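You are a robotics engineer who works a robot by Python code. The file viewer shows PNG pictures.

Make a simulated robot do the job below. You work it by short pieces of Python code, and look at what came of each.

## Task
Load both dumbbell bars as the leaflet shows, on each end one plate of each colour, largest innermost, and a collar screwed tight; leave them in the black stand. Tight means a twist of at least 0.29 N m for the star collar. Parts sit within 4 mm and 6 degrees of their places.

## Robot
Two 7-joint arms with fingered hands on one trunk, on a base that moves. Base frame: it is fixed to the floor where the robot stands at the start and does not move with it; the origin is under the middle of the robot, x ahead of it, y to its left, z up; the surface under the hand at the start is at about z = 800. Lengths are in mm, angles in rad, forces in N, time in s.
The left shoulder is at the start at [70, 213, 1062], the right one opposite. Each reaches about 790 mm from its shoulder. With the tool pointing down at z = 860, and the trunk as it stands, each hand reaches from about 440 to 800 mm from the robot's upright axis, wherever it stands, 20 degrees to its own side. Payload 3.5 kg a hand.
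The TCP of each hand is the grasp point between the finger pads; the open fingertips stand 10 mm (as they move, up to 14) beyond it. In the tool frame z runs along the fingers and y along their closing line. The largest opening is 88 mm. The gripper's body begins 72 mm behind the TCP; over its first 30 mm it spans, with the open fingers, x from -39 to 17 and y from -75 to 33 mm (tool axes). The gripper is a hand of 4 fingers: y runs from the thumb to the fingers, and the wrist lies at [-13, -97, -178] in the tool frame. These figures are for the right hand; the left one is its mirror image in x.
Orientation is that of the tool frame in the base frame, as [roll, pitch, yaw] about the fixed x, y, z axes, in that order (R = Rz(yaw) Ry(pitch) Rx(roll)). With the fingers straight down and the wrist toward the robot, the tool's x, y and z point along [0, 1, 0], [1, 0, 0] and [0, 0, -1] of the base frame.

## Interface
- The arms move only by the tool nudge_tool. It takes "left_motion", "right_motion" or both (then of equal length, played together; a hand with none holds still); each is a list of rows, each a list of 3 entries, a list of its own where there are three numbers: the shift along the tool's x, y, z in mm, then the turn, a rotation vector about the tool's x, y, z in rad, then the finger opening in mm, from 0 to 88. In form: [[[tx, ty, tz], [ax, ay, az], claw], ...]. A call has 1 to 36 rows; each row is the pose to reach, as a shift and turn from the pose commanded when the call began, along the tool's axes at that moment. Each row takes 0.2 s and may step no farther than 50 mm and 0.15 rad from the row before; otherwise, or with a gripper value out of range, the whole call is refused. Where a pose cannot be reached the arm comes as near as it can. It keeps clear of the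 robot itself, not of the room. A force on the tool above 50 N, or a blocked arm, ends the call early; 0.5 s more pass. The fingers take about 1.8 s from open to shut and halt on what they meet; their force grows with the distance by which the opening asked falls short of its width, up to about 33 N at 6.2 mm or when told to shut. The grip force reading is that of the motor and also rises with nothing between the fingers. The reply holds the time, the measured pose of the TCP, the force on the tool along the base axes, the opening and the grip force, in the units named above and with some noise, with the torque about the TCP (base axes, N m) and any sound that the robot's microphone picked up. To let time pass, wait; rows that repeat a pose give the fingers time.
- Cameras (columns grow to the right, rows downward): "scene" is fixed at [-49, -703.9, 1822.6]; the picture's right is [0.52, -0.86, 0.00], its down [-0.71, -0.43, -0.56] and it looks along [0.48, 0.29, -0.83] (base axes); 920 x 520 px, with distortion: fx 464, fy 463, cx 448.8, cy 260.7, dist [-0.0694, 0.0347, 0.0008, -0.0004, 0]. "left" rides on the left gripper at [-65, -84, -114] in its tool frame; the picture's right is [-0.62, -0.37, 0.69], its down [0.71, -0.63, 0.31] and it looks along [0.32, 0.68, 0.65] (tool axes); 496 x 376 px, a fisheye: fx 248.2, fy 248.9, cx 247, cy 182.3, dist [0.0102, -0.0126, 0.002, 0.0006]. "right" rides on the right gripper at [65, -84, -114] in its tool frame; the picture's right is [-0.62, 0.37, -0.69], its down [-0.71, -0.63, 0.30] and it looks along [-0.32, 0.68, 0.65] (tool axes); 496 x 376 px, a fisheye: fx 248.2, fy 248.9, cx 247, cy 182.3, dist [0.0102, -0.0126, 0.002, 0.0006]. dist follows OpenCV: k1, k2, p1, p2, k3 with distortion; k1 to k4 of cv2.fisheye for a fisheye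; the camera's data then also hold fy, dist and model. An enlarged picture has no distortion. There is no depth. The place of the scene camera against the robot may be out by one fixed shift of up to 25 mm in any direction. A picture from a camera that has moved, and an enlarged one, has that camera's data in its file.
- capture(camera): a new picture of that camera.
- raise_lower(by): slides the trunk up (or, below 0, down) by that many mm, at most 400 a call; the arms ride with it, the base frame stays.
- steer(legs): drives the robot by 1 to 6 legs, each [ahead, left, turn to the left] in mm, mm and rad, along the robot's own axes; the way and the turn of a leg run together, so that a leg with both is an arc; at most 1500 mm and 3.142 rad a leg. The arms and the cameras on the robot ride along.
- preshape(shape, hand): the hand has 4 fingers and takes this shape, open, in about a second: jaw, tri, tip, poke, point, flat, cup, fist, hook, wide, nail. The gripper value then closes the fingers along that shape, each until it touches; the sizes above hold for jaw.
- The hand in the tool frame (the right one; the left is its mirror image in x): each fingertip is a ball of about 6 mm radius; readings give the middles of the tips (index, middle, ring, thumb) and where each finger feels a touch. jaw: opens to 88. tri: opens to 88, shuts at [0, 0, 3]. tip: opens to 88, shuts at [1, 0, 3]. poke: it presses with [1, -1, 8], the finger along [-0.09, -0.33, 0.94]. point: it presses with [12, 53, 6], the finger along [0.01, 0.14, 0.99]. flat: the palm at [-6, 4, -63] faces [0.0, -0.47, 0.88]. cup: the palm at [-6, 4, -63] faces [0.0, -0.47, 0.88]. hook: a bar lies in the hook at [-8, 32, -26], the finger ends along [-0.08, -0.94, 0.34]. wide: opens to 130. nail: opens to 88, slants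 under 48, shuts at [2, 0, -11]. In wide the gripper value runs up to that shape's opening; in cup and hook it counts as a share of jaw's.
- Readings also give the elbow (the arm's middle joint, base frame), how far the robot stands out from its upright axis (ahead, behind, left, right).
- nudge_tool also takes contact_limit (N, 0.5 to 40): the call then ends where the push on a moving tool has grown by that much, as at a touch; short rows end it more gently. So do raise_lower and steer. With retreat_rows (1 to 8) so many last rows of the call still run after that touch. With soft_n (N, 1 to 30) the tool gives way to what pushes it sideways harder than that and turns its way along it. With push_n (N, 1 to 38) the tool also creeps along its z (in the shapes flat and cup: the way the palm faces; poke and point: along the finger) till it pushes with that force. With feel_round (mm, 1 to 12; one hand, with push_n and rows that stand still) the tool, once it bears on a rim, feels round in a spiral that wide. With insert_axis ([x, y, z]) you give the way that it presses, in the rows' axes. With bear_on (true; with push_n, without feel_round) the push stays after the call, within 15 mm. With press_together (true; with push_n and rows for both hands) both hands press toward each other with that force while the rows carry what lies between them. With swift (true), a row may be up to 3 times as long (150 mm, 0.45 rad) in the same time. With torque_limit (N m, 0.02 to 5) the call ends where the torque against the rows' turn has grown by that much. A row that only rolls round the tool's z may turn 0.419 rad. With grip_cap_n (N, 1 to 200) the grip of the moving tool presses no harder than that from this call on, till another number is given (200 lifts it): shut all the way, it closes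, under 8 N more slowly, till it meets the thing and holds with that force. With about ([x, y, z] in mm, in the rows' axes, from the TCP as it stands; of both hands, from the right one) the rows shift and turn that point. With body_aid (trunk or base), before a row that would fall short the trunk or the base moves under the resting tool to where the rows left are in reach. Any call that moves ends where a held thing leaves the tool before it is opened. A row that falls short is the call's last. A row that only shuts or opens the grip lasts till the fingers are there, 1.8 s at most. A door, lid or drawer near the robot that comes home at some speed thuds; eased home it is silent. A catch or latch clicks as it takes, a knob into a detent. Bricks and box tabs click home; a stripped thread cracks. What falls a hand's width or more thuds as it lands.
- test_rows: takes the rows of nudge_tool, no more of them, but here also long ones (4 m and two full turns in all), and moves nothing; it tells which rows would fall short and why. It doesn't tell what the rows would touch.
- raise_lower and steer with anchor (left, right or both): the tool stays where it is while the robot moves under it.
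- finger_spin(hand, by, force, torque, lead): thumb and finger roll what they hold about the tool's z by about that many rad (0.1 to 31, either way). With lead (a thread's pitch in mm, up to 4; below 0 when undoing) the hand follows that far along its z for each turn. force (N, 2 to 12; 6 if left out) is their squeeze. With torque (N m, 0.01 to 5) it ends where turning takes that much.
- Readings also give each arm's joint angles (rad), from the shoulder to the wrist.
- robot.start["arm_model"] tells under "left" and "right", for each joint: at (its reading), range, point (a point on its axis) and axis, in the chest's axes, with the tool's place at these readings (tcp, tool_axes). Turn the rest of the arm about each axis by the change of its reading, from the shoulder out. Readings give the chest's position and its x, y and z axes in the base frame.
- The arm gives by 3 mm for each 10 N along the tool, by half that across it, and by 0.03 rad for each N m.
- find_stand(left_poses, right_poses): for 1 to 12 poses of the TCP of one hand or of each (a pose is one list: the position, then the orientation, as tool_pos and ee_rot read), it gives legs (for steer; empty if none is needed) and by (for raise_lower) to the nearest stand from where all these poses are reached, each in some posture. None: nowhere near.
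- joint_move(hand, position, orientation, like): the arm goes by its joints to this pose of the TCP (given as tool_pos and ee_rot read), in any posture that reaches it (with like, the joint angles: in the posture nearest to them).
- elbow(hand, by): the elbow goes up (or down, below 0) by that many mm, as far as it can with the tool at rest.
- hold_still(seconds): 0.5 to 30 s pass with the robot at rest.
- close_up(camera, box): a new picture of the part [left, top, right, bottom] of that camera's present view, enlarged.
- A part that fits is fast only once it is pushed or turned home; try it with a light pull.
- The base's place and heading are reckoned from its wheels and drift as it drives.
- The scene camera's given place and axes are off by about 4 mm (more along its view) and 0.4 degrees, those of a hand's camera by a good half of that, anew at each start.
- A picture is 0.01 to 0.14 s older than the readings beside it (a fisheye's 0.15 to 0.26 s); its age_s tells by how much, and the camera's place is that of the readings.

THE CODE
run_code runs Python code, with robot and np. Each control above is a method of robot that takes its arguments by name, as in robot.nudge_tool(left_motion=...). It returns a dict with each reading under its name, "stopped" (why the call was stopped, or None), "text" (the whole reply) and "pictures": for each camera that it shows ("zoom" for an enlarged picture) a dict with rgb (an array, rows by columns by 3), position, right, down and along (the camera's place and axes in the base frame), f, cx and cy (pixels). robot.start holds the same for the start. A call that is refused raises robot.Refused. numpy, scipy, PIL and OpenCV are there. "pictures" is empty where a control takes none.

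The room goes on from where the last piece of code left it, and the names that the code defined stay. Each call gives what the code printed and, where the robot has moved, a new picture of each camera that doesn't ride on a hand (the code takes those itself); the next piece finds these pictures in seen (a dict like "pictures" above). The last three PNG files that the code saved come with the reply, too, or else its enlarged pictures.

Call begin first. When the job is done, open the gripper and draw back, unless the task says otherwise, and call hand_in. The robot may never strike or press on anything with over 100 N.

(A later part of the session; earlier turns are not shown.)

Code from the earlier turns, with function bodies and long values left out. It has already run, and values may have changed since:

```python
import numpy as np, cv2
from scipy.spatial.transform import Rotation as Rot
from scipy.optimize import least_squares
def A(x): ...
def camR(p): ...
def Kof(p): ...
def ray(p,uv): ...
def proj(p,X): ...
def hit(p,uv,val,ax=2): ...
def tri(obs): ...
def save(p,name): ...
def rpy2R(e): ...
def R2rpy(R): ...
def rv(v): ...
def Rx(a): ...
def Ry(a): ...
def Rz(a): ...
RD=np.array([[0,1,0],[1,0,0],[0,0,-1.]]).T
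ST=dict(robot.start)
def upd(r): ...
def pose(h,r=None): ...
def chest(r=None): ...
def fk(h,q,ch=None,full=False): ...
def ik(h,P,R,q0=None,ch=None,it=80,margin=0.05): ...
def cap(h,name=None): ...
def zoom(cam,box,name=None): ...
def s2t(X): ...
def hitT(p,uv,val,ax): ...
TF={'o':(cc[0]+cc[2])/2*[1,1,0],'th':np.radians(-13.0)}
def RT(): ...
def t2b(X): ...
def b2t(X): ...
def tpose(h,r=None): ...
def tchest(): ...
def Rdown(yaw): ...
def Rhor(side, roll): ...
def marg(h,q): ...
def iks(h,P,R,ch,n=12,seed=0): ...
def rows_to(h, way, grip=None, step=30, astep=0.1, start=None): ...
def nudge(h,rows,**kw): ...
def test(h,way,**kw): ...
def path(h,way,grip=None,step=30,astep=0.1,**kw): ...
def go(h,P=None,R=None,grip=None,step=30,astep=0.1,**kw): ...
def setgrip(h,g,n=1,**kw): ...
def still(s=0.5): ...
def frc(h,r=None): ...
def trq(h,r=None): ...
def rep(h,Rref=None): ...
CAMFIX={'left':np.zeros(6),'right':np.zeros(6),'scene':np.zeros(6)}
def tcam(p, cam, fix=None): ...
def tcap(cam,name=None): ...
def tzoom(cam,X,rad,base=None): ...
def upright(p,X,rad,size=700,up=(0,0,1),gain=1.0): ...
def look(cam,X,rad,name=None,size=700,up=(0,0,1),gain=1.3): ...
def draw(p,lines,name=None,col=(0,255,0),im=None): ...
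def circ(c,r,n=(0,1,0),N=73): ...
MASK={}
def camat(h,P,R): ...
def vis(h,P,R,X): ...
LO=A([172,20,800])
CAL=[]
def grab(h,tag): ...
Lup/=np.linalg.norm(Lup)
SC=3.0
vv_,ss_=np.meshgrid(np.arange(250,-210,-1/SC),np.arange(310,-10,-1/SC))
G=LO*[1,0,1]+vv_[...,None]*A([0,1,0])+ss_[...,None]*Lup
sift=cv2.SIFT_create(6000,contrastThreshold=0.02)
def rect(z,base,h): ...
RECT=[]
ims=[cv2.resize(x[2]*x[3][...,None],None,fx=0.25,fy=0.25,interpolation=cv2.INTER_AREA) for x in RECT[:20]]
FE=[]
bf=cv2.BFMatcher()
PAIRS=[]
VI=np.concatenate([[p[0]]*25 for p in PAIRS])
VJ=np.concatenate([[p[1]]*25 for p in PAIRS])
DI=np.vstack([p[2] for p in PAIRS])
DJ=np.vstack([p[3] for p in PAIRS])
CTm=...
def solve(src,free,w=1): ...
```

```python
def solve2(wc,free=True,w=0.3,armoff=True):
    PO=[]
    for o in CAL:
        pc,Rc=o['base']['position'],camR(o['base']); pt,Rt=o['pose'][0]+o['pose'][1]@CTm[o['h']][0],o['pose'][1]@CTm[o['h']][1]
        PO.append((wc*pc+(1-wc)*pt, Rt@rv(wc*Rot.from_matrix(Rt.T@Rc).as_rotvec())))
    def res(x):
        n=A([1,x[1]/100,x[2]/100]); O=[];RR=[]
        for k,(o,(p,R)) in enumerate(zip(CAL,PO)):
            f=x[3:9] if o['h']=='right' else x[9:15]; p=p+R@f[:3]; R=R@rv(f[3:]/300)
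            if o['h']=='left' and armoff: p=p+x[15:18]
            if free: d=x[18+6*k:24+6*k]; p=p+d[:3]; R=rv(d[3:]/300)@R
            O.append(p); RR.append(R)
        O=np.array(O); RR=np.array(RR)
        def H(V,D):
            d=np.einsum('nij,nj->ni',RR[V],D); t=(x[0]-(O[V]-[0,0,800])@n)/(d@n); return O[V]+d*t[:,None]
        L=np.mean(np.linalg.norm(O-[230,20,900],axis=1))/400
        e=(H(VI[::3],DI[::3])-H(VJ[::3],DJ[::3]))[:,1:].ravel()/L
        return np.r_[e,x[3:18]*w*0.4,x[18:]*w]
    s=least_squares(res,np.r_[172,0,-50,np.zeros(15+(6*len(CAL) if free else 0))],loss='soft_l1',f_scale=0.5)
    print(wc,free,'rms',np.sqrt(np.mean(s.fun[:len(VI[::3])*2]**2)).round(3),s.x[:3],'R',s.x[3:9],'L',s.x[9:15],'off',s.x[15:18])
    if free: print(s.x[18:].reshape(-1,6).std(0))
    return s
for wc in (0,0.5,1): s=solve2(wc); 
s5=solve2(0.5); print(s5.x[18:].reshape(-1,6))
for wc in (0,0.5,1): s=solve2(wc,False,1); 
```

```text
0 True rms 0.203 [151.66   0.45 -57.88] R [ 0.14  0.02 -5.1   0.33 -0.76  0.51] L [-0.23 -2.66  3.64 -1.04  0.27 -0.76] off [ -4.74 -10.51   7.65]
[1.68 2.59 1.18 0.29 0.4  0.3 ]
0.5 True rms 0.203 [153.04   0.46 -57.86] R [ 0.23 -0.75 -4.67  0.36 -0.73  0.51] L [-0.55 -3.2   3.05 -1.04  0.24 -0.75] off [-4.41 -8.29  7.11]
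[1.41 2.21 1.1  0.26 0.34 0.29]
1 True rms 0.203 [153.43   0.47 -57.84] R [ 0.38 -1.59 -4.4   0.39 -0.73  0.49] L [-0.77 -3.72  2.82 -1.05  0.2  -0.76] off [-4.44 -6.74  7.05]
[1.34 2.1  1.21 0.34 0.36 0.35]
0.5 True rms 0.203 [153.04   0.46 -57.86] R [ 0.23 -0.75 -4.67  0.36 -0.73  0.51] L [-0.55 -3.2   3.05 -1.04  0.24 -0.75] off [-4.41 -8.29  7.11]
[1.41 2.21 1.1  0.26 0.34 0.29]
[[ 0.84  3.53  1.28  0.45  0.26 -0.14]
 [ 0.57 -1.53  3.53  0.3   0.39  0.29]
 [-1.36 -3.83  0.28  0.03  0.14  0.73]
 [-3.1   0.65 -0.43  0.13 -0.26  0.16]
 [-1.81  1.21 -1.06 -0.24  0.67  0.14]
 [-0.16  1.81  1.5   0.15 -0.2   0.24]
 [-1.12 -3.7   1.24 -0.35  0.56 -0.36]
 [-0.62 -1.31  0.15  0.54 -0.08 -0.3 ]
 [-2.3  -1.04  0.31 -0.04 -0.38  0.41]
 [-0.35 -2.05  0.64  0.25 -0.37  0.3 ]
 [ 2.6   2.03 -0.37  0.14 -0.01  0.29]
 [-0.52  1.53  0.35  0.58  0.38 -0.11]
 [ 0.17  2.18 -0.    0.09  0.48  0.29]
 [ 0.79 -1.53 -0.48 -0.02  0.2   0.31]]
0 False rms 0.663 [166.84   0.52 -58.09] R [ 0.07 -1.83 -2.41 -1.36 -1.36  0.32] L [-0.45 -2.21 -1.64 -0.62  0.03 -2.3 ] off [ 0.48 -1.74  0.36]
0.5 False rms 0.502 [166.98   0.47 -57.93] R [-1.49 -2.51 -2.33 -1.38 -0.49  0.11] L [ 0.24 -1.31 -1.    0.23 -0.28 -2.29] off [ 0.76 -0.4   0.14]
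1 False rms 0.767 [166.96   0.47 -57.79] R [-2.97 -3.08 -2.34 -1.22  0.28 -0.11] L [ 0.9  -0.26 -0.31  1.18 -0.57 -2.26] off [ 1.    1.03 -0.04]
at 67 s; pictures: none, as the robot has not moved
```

```python
Mx=np.diag([-1,1,1.])
Rr=Rot.from_matrix([CTm['right'][1],Mx@CTm['left'][1]@np.diag([1,-1,1.])@np.diag([-1,-1,1.])]).mean().as_matrix()
print(CTm['right'][1],Mx@CTm['left'][1]@np.diag([-1,1,1.]))
CTm={'right':(A([64.7,-83.7,-114.1]),Rr),'left':(A([-64.7,-83.7,-114.1]),Mx@Rr@Mx)}
s=solve2(0.5,False,1,armoff=False)
CAMFIX['right']=np.r_[s.x[3:6],s.x[6:9]/300]; CAMFIX['left']=np.r_[s.x[9:12],s.x[12:15]/300]
lib6=r'''
def tcam(p,cam,ps=None):
    q=dict(p); R=RT().T@camR(p); o=b2t(p['position'])
    if cam!='scene':
        pt,Rt=ps or tpose(cam); o2=pt+Rt@CTm[cam][0]; R2=Rt@CTm[cam][1]
        if np.linalg.norm(o2-o)>6: print('WARN camera/TCP mismatch',o2-o)
        o=(o+o2)/2; R=R2@rv(0.5*Rot.from_matrix(R2.T@R).as_rotvec())
        Rt=R@CTm[cam][1].T; q['tool']=(o-Rt@CTm[cam][0],Rt)
    f=CAMFIX[cam]; q['position']=o+R@f[:3]; R=R@rv(f[3:])
    q['right'],q['down'],q['along']=R.T; q['raw']=p; q['cam']=cam; return q
def bpose(h): return tcap(h)['tool']
def mosaic(ims,name,cols=2):
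    ims=[i['rgb'] if isinstance(i,dict) else i for i in ims]
    while len(ims)%cols: ims.append(np.zeros_like(ims[0]))
    save(np.vstack([np.hstack(ims[i:i+cols]) for i in range(0,len(ims),cols)]),name)
'''
open('lib6.py','w').write(lib6); exec(lib6)
for o in CAL:
    o['z']=[tcam(z['raw'],o['h'],o['pose']) for z in o['z']]; o['base']=tcam(o['base']['raw'],o['h'],o['pose'])
def standlines(x):
    # x: du,dv,dth,z0
    Ls=[A([[-125,-57,3],[125,-57,3],[125,57,3],[-125,57,3],[-125,-57,3]])]
    for u in (-80,80):
        for v in (-54,-46,46,54):
            Ls.append(A([[u-25,v,3],[u-25,v,88],[u-19,v,88],[u-16,v,78],[u-16,v,62],[u+16,v,62],[u+16,v,78],[u+19,v,88],[u+25,v,88],[u+25,v,3]]))
    return [L@Rz(x[2]).T+[x[0],x[1],x[3]] for L in Ls]
SV=[upright(CAL[i]['z'][-1],[0,0,830],150,700,gain=1.6) for i in (3,4,9,7)]
mosaic(SV,'a.png')
mosaic([draw(q,standlines([0,0,0,800])) for q in SV],'b.png')
```

```text
[[-0.62 -0.71 -0.32]
 [ 0.37 -0.63  0.68]
 [-0.69  0.31  0.65]] [[-0.62 -0.71 -0.32]
 [ 0.37 -0.63  0.68]
 [-0.69  0.3   0.65]]
0.5 False rms 0.53 [166.79   0.36 -57.88] R [-1.65 -2.28 -2.2  -1.13 -0.47  0.19] L [-0.26 -2.27 -1.57 -0.31 -0.23 -1.99] off [0. 0. 0.]
at 67 s; pictures: a.png, b.png
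```

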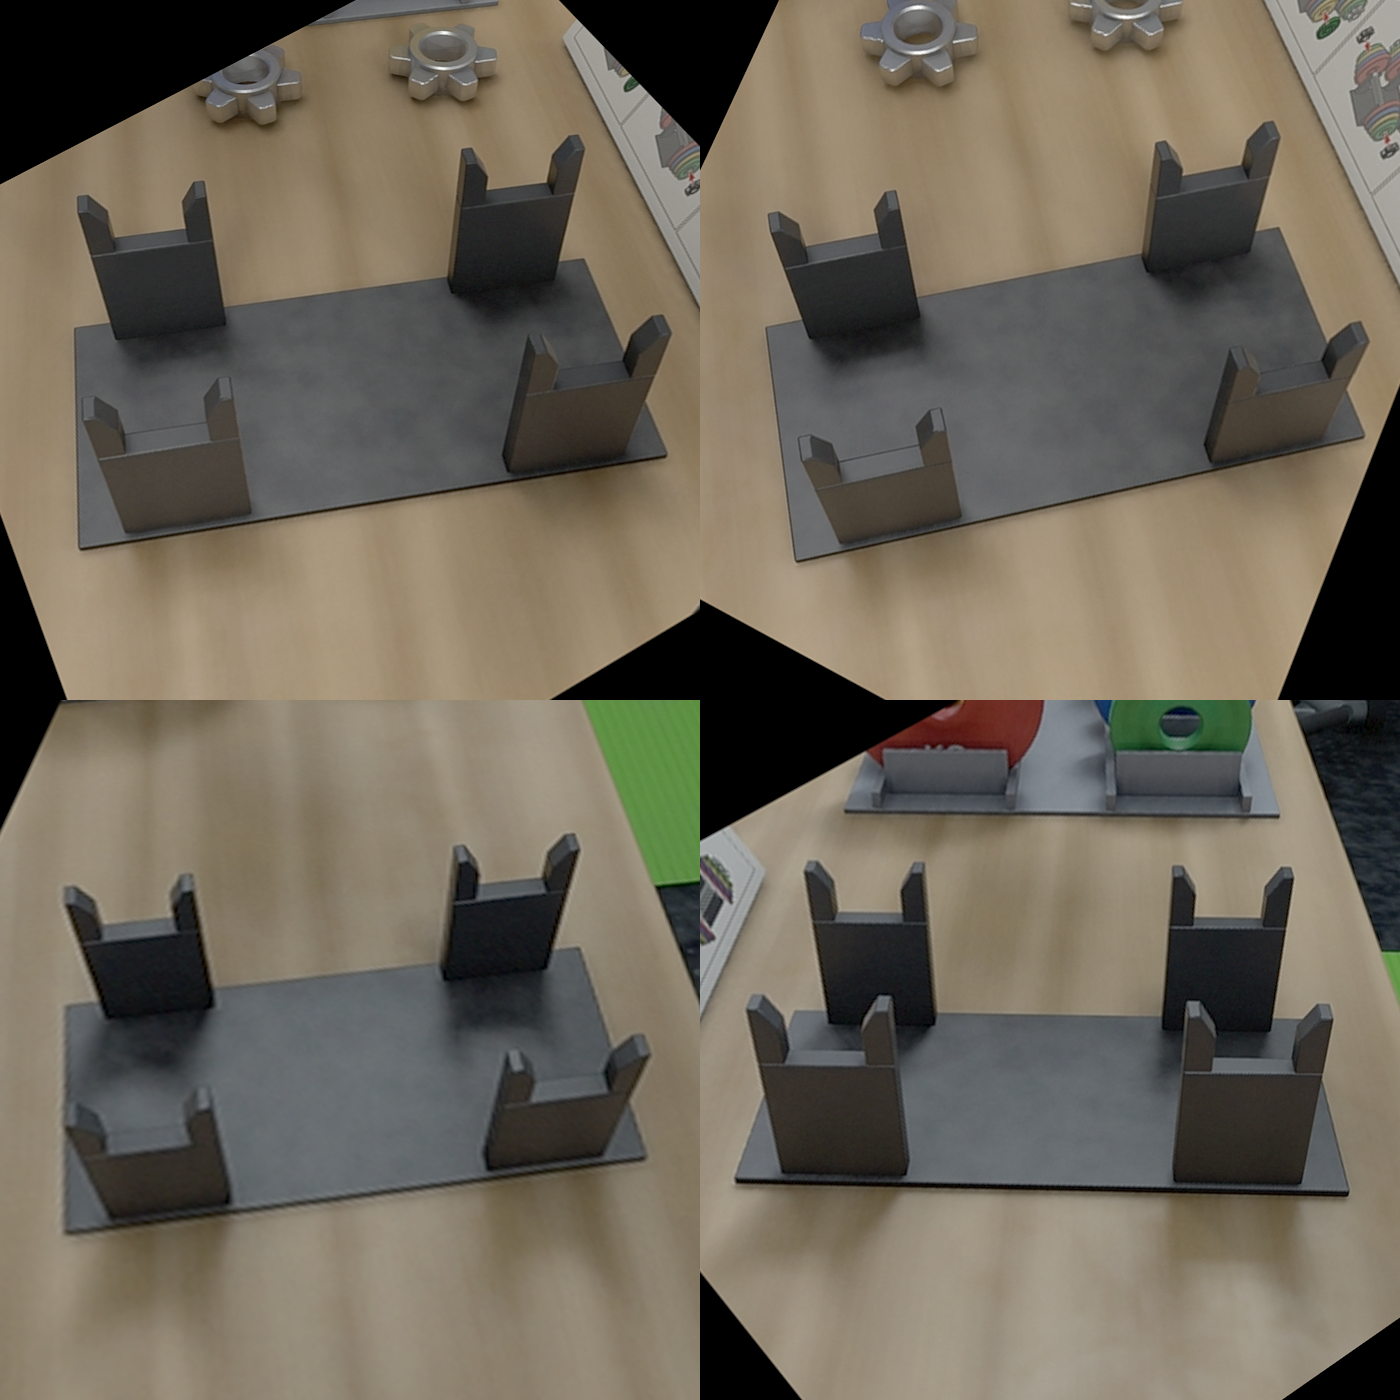

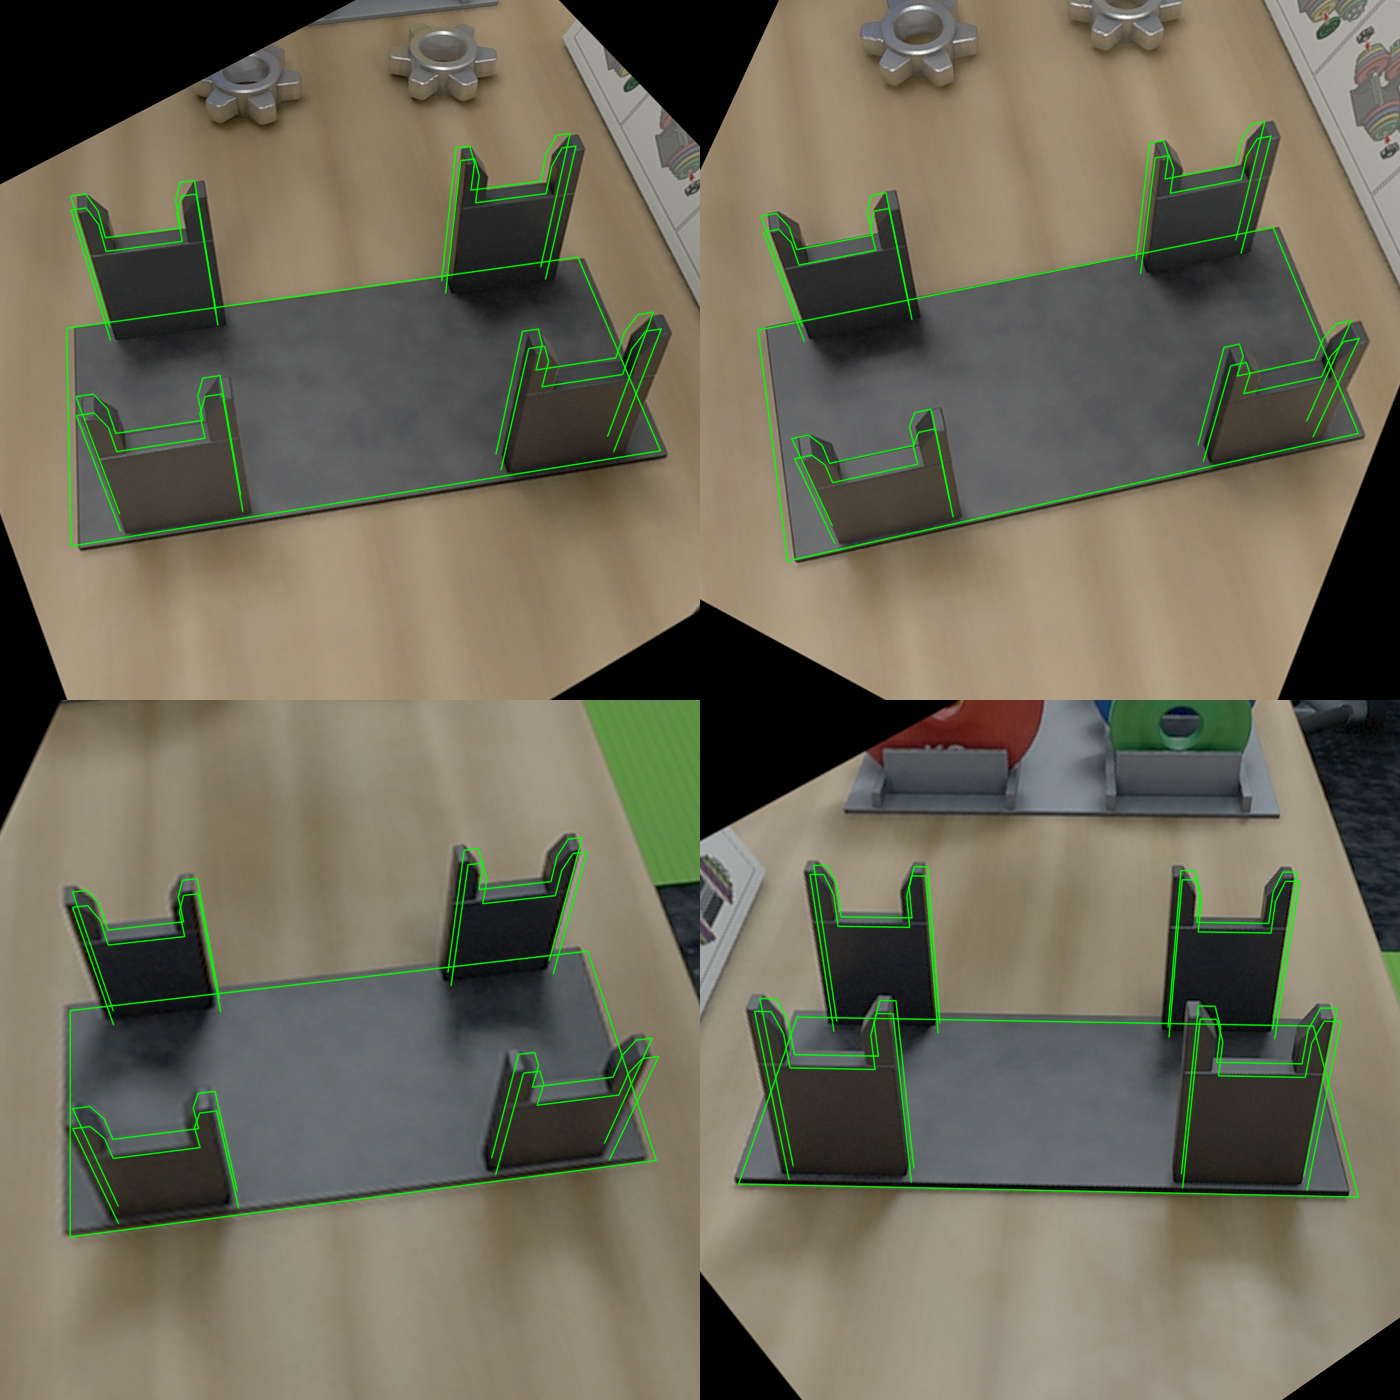

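```python
cn={'NL':[(0,75,328),(1,66,327),(2,646,457),(3,648,490)],'NR':[(0,79,546),(1,95,559),(2,581,248)],'FR':[(0,666,454),(1,664,435),(2,64,305),(3,91,311)],'FL':[(0,585,259),(1,579,228),(2,64,530),(3,36,479)]}
PC={}
for k,v in cn.items():
    PC[k],e=tri([(SV[i],[x,y]) for i,x,y in v]); print(k,PC[k],e)
ctr=np.mean(list(PC.values()),0); d=PC['FR']+PC['FL']-PC['NR']-PC['NL']; dth=np.arctan2(d[1],d[0]); print(ctr,np.degrees(dth))
print(hit(SV[0],[[101,458],[239,440],[527,396],[644,377],[125,449],[213,438],[555,391],[626,380]],ctr[1]-55,1)-ctr*[1,1,0])
print(hit(SV[3],[[61,364],[200,367],[483,373],[624,375]],ctr[1]+55,1)-ctr*[1,1,0])
TF['o']=t2b(ctr*[1,1,0]); TF['th']+=dth*0.7
for o in CAL:
    o['pose']=(Rz(-np.degrees(dth*0.7))@(o['pose'][0]-ctr*[1,1,0]),Rz(-np.degrees(dth*0.7))@o['pose'][1])
    o['z']=[tcam(z['raw'],o['h'],o['pose']) for z in o['z']]; o['base']=tcam(o['base']['raw'],o['h'],o['pose'])
go('right',[60,-400,1050],Rdown(20)); still(); rep('right')
B1=look('right',[275,-380,835],170,'a.png',900); tcap('right','r.png')
```

```text
NL [-120.77   55.61  804.73] [0.71 0.61 0.29 0.45]
NR [-121.6   -58.03  804.31] [0.45 0.38 0.25]
FR [127.18 -59.35 804.16] [0.84 0.59 0.26 0.97]
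FL [127.18  54.5  803.79] [0.75 0.59 0.33 0.99]
[  3.    -1.82 804.25] -0.28001260081013185
[[-104.29  -55.    863.42]
 [ -54.68  -55.    861.34]
 [  54.56  -55.    861.2 ]
 [ 100.77  -55.    861.93]
 [ -95.14  -55.    866.87]
 [ -63.8   -55.    865.29]
 [  65.47  -55.    861.69]
 [  93.61  -55.    861.76]]
[[ 103.81   55.    862.72]
 [  51.55   55.    862.51]
 [ -54.02   55.    862.14]
 [-106.14   55.    862.42]]
right p=[  61.86 -401.26 1051.8 ] y=[ 0.94  0.35 -0.  ] z=[-0.  0. -1.] F [-0.6  -1.37  0.6 ] T [ 0.02  0.   -0.03] gap 87.6 gf 0.0 q [ 2.75  0.41 -0.62  1.83 -0.52 -0.38 -0.8 ] elb [-223. -341. 1414.] chz 1179.9
at 71 s; pictures: scene, a.png, r.png
```

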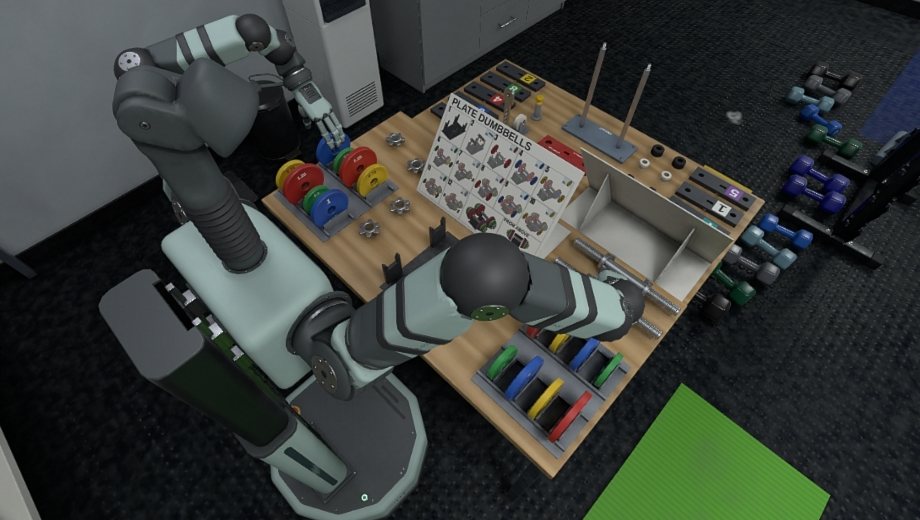

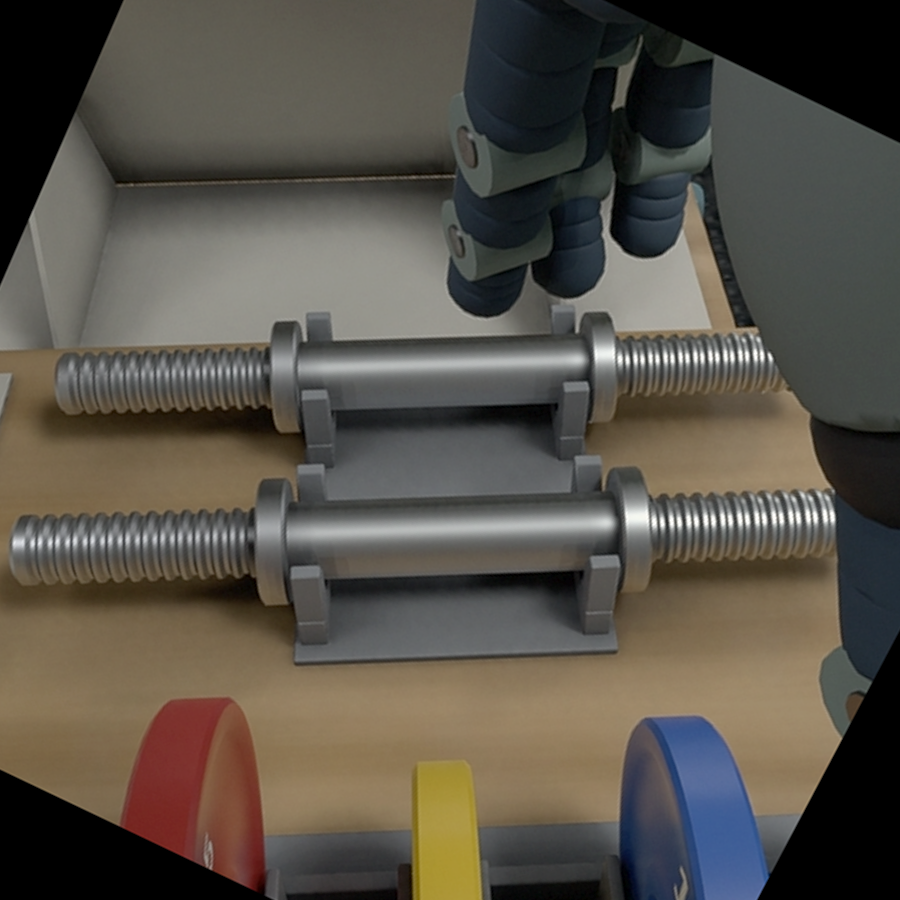

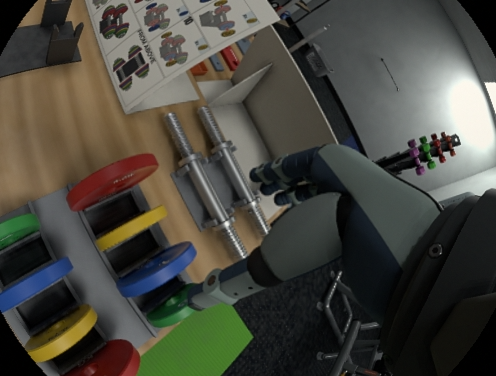

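```python
go('right',[200,-450,1010],Rz(25)@Ry(0)@RD); still(); rep('right')
B2=look('right',[275,-380,835],170,None,900)
def barlines(c,r=14,rf=22.5,v1=56.5,v2=67,L=152,rt=12.6,R=np.eye(3)):
    Ls=[]
    for v,rr in [(v1,r),(v1,rf),(v2,rf),(L,rt)]:
        for s in (-1,1): Ls.append(circ([0,s*v,0],rr))
    return [l@R.T+c for l in Ls]
draw(B1,barlines([231,-379,836])+barlines([317,-379,836]),'a.png')
draw(B2,barlines([231,-379,836])+barlines([317,-379,836]),'b.png'); save(B2,'c.png')
```

```text
right p=[ 202.74 -449.26 1011.6 ] y=[0.91 0.42 0.  ] z=[ 0. -0. -1.] F [ 0.12 -0.07 -0.2 ] T [-0.01  0.02 -0.01] gap 87.6 gf 0.0 q [ 2.13  0.63 -0.18  0.9  -0.56 -0.71 -0.64] elb [-131. -386. 1280.] chz 1180.0
at 74 s; pictures: scene, a.png, b.png, c.png
```

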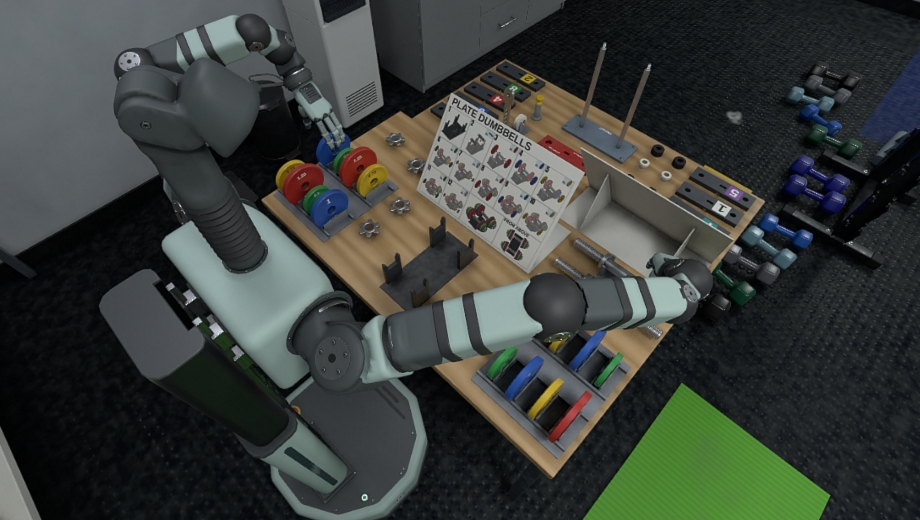

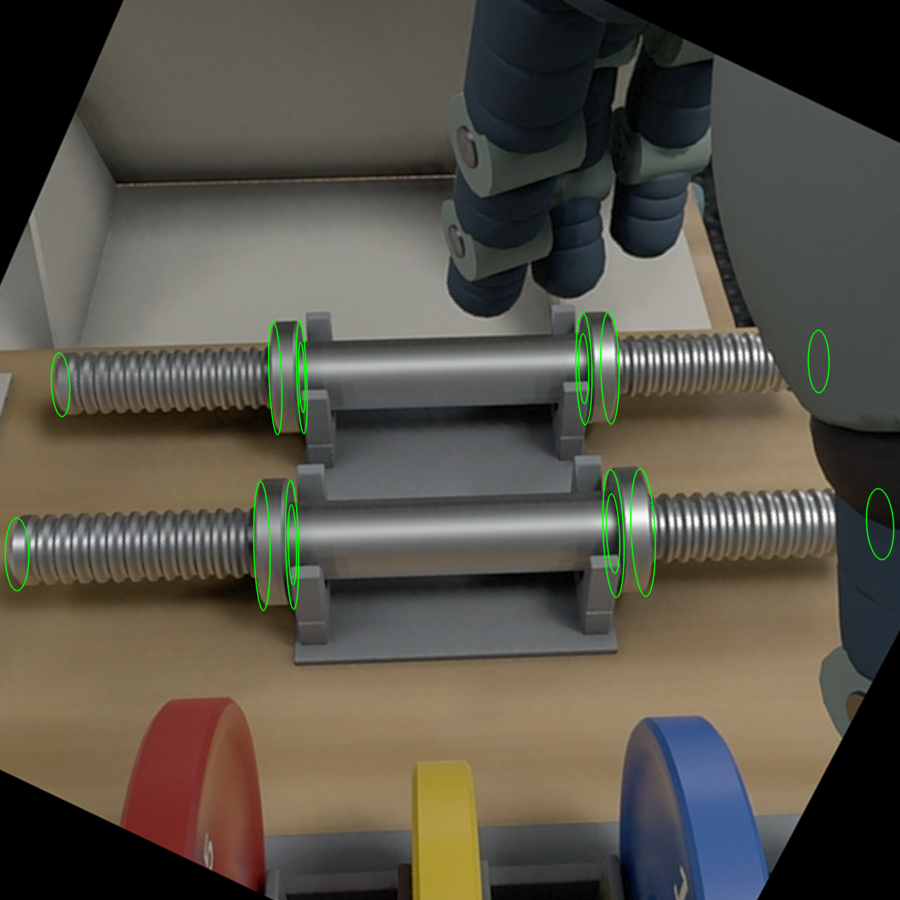

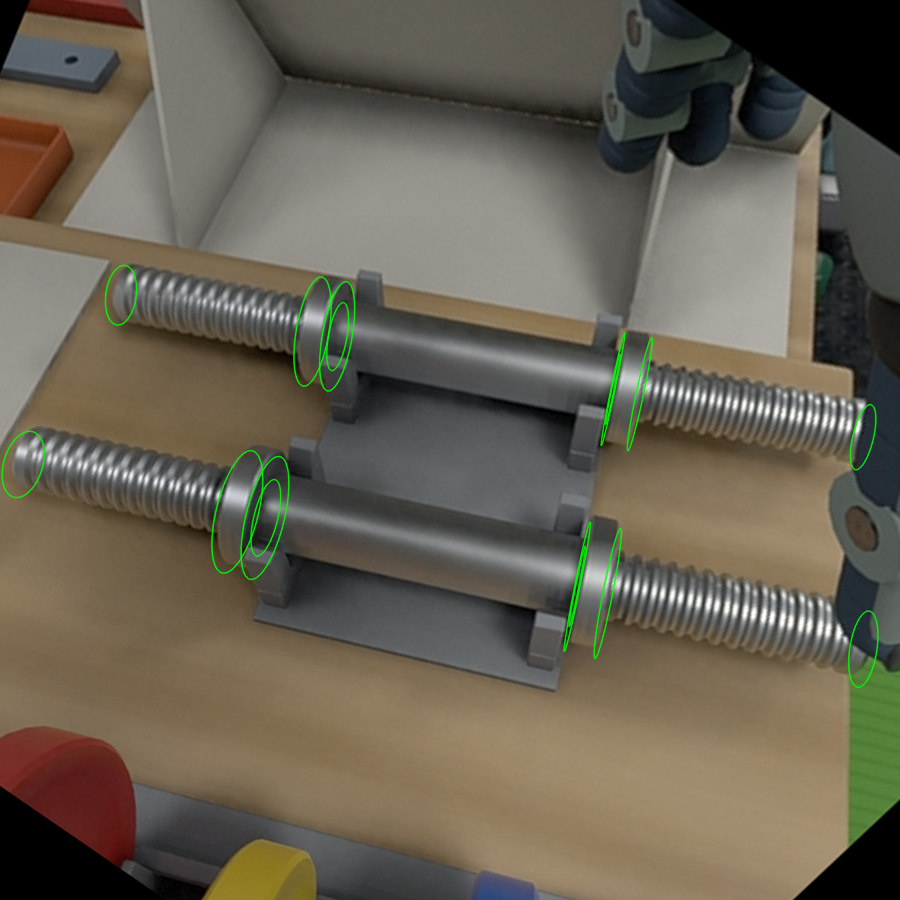

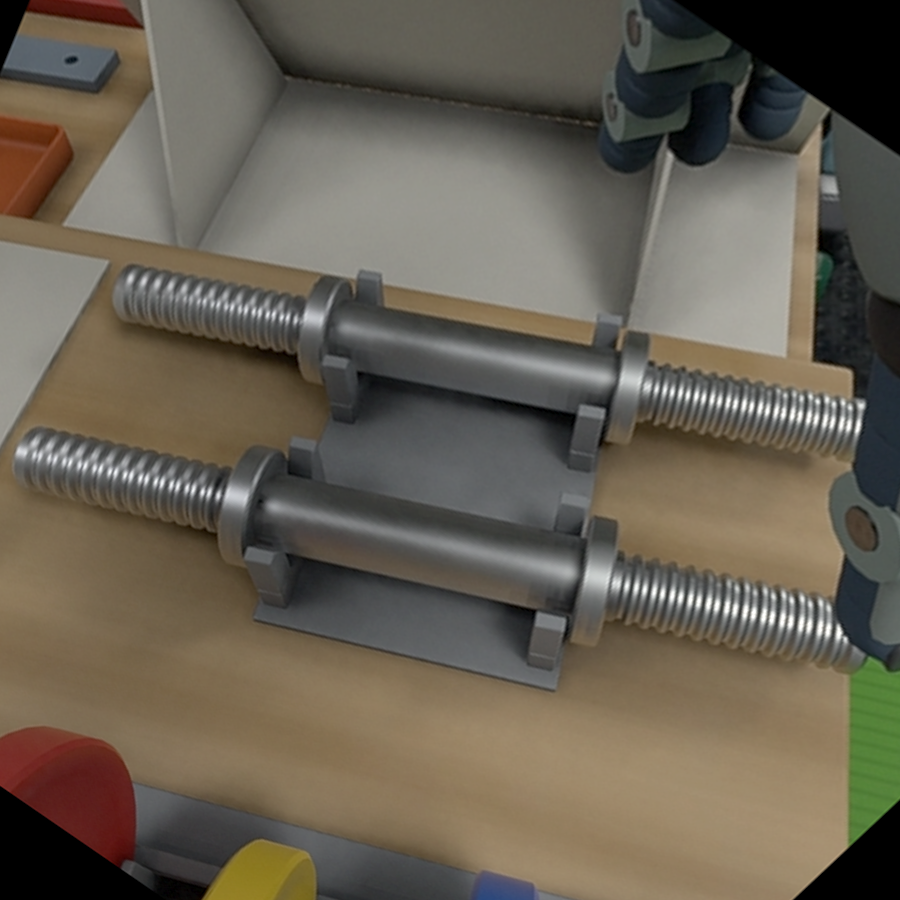

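```python
F={}
for k,(a,b) in {'nl':([274,541],[251,505]),'nr':([629,529],[595,581]),'fl':([286,376],[325,329]),'fr':([598,367],[628,388])}.items():
    F[k],e=tri([(B1,a),(B2,b)]); print(k,F[k],e)
for q,pts,c in [(B1,[[450,498],[450,574]],(F['nl']+F['nr'])/2),(B2,[[425,501],[413,585]],(F['nl']+F['nr'])/2)]:
    d=ray(q,pts); print('dia',np.arccos(d[0]@d[1])*np.linalg.norm(c-q['position']))
print(tri([(B1,[294,660]),(B2,[254,619])]),tri([(B1,[617,650]),(B2,[556,687])]))
BN=(F['nl']+F['nr'])/2; BF=(F['fl']+F['fr'])/2; print(BN,BF)
draw(B2,barlines(BN,15,21.5,56,66,149.5)+barlines(BF,15,21.5,56,66,149.5),'b.png')
draw(B1,barlines(BN,15,21.5,56,66,149.5)+barlines(BF,15,21.5,56,66,149.5),'a.png')
```

```text
nl [ 235.1  -315.31  833.77] [0.63 0.63]
nr [ 235.49 -441.98  832.73] [0.47 0.47]
fl [ 321.49 -315.57  832.98] [0.36 0.36]
fr [ 320.77 -441.93  833.23] [0.39 0.39]
dia 26.99758655709776
dia 30.09479498950899
(array([ 204.22, -321.54,  803.89]), array([0.15, 0.15])) (array([ 206.25, -436.72,  800.02]), array([0.57, 0.57]))
[ 235.3  -378.64  833.25] [ 321.13 -378.75  833.11]
at 74 s; pictures: b.png, a.png
```

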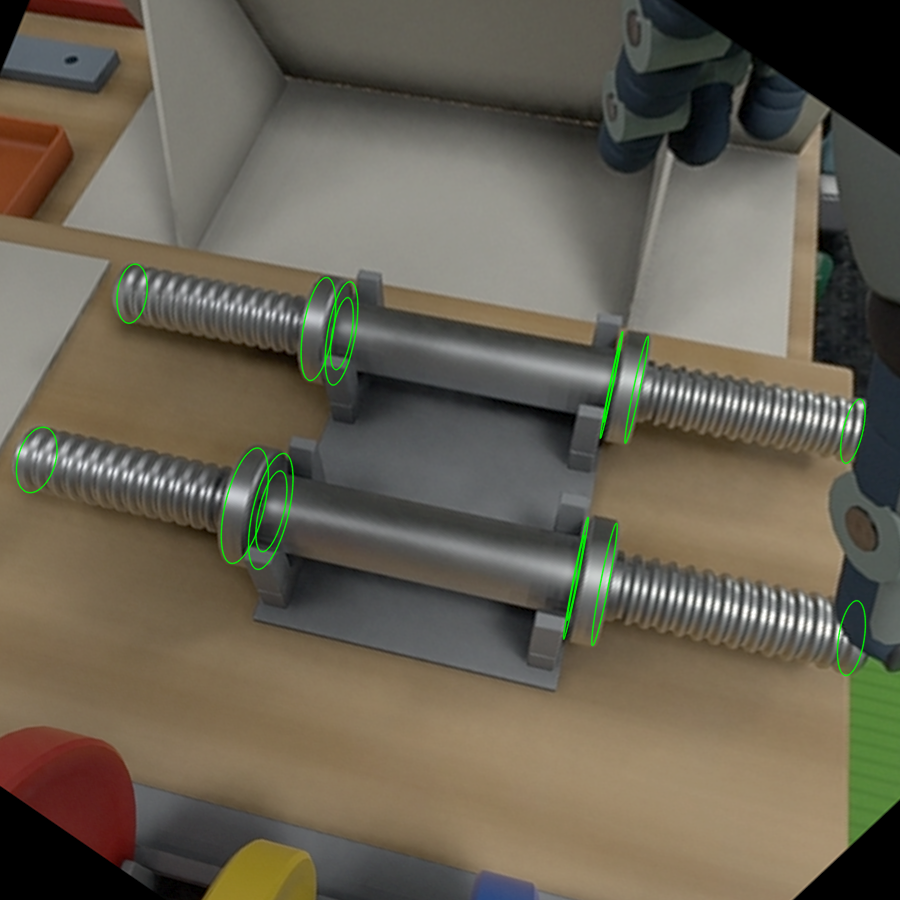

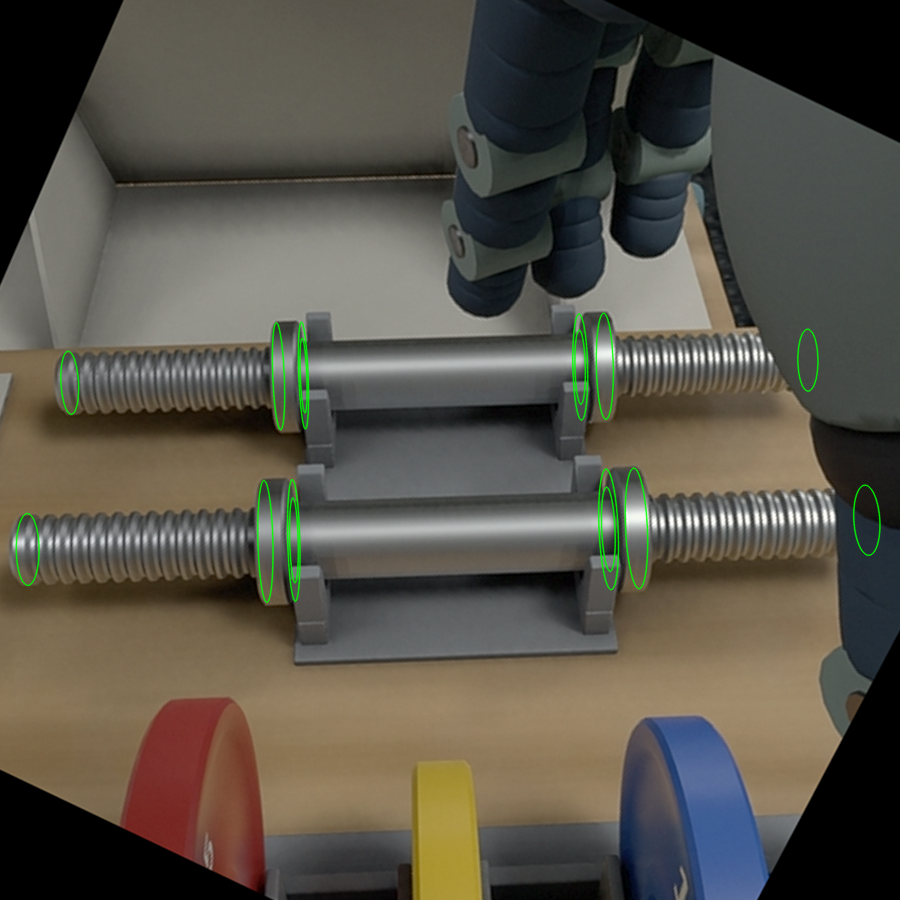

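```python
Rg=Ry(-10)@RD
go('right',[228,-376,960],Rg,grip=60); still(); rep('right',Rg)
for d in [[0,0,0],[1,0,0],[1,0,0],[-2,0,0],[0,0,1],[0,0,-1],[0,5,0],[0,-5,0]]:
    p0,R0_=tpose('right'); b0=bpose('right')[0]; c0=b2t(cap('right')['position'])
    go('right',p0+d); p1,_=tpose('right'); still(); p2,_=tpose('right'); c1=b2t(cap('right')['position'])
    print(d,p1-p0,p2-p0,c1-c0,np.degrees(Rot.from_matrix(tpose('right')[1]@R0_.T).as_rotvec()))
```

```text
right p=[ 224.78 -375.48  956.9 ] rerr(deg)=[-0.23 -0.    0.2 ] F [ 0.1   0.44 -0.9 ] T [-0.01 -0.01 -0.01] gap 57.7 gf 0.1 q [ 2.2   0.42 -0.16  1.43 -0.24  0.03 -0.4 ] elb [-114. -331. 1314.] chz 1180.0
[0, 0, 0] [2.35 0.04 0.8 ] [2.35 0.04 0.7 ] [-0.37 -0.19 -2.  ] [0. 0. 0.]
[1, 0, 0] [ 0.5 -0.4  0.4] [-0.12  0.07 -0.5 ] [ 1.49 -0.68  1.4 ] [0. 0. 0.]
[1, 0, 0] [0.83 0.4  0.5 ] [0.93 0.42 0.5 ] [0.96 1.15 0.2 ] [0. 0. 0.]
[-2, 0, 0] [-0.64 -0.77 -0.3 ] [-0.62 -0.86 -0.4 ] [-2.66 -1.34  0.8 ] [0. 0. 0.]
[0, 0, 1] [-1.33  0.41  0.7 ] [-1.23  0.43  0.7 ] [1.17 0.27 0.6 ] [0. 0. 0.]
[0, 0, -1] [-0.14  0.58  0.5 ] [-0.11  0.49  0.5 ] [-0.56 -0.23 -1.3 ] [0. 0. 0.]
[0, 5, 0] [-1.33  3.9  -1.2 ] [-1.16  3.63 -1.1 ] [-0.68  5.08  1.4 ] [0. 0. 0.]
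[0, -5, 0] [ 1.43 -5.21 -0.5 ] [ 1.21 -5.16 -0.3 ] [-0.97 -6.39  0.3 ] [0. 0. 0.]
at 84 s; pictures: scene
```

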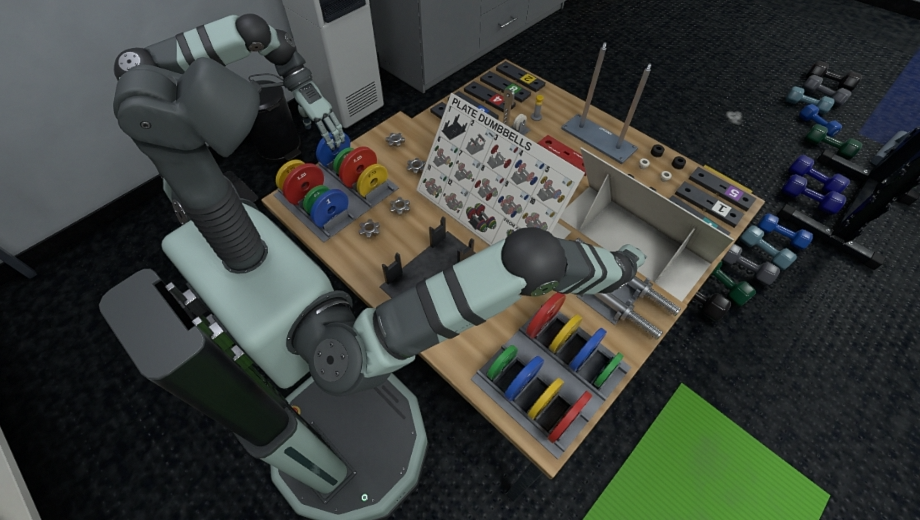

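```python
base=tcap('right'); uv=proj(base,[[235,-320,833]])[0]; box=[uv[0]-30,uv[1]-30,uv[0]+30,uv[1]+30]
def gz(): 
    z=zoom('right',box); return z,cv2.cvtColor(z['rgb'],cv2.COLOR_RGB2GRAY).astype(np.float32)
z0,g0=gz(); Ld=np.linalg.norm(base['position']-[235,-320,833]); win=cv2.createHanningWindow(g0.shape[::-1],cv2.CV_32F)
cum=np.zeros(3)
for d in [[0,0,0]]*4+[[1,0,0],[1,0,0],[-1,0,0],[-1,0,0],[0,1,0],[0,-1,0],[0,0,1],[0,0,-1],[0,0,0]]:
    nudge('right',[[d,[0,0,0],60]]); still(); z,g=gz(); cum+=d
    s,_=cv2.phaseCorrelate(g0,g,win)
    zt=tcam(z0,'right'); X=A([235,-320,833]); pred=proj(zt,[X-Rg@cum])[0]-proj(zt,[X])[0]
    print(cum,'shift px',A(s),'pred',pred,'tcp',tpose('right')[0],'cam',b2t(z['position']),'fk',b2t(fk('right',ST['right_joint angles'])[0]))
print('px per mm',z0['f']/Ld)
```

```text
[0. 0. 0.] shift px [-0.33  0.31] pred [0. 0.] tcp [ 226.1 -376.3  957. ] cam [ 122.45 -312.28 1056.6 ] fk [ 224.24 -376.09  959.28]
[0. 0. 0.] shift px [-0.24  0.43] pred [0. 0.] tcp [ 226.1 -376.3  957. ] cam [ 122.45 -312.28 1056.6 ] fk [ 224.24 -376.09  959.28]
[0. 0. 0.] shift px [-0.26  0.33] pred [0. 0.] tcp [ 226.1 -376.3  957. ] cam [ 122.45 -312.28 1056.6 ] fk [ 224.24 -376.09  959.28]
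[0. 0. 0.] shift px [-0.24  0.34] pred [0. 0.] tcp [ 226.1 -376.3  957. ] cam [ 122.45 -312.28 1056.6 ] fk [ 224.24 -376.09  959.28]
[1. 0. 0.] shift px [1.85 7.57] pred [5.31 4.27] tcp [ 225.79 -374.12  959.  ] cam [ 124.22 -310.22 1055.5 ] fk [ 224.7  -375.13  959.51]
[2. 0. 0.] shift px [10.64 10.61] pred [10.58  8.52] tcp [ 224.12 -375.33  959.  ] cam [ 123.82 -309.8  1056.  ] fk [ 224.26 -373.37  959.56]
[1. 0. 0.] shift px [1.05 4.2 ] pred [5.33 4.28] tcp [ 226.25 -375.65  958.4 ] cam [ 123.24 -311.27 1056.3 ] fk [ 224.49 -375.85  959.35]
[0. 0. 0.] shift px [0.91 4.42] pred [0. 0.] tcp [ 226.23 -375.55  958.4 ] cam [ 123.14 -311.29 1056.2 ] fk [ 224.39 -375.88  959.35]
[0. 1. 0.] shift px [-5.25  5.46] pred [-5.22  4.85] tcp [ 226.66 -376.07  958.7 ] cam [ 124.15 -312.08 1056.2 ] fk [ 224.89 -376.2   959.98]
[0. 0. 0.] shift px [-5.1   5.15] pred [0. 0.] tcp [ 226.76 -376.05  958.7 ] cam [ 124.15 -312.08 1056.2 ] fk [ 224.89 -376.2   959.98]
[0. 0. 1.] shift px [1.08 9.63] pred [ 1.83 -1.25] tcp [ 225.58 -375.4   957.5 ] cam [ 124.04 -310.77 1056.5 ] fk [ 225.25 -375.03  958.97]
[0. 0. 0.] shift px [2.14 4.2 ] pred [0. 0.] tcp [ 226.   -374.99  957.5 ] cam [ 123.37 -310.11 1056.4 ] fk [ 224.49 -375.85  959.35]
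[0. 0. 0.] shift px [2.76 3.67] pred [0. 0.] tcp [ 225.9  -375.01  957.5 ] cam [ 123.37 -310.11 1056.4 ] fk [ 224.39 -375.88  959.35]
px per mm 5.442618209146866
at 96 s; pictures: scene, 247_zoom.png, 250_zoom.png, 253_zoom.png
```

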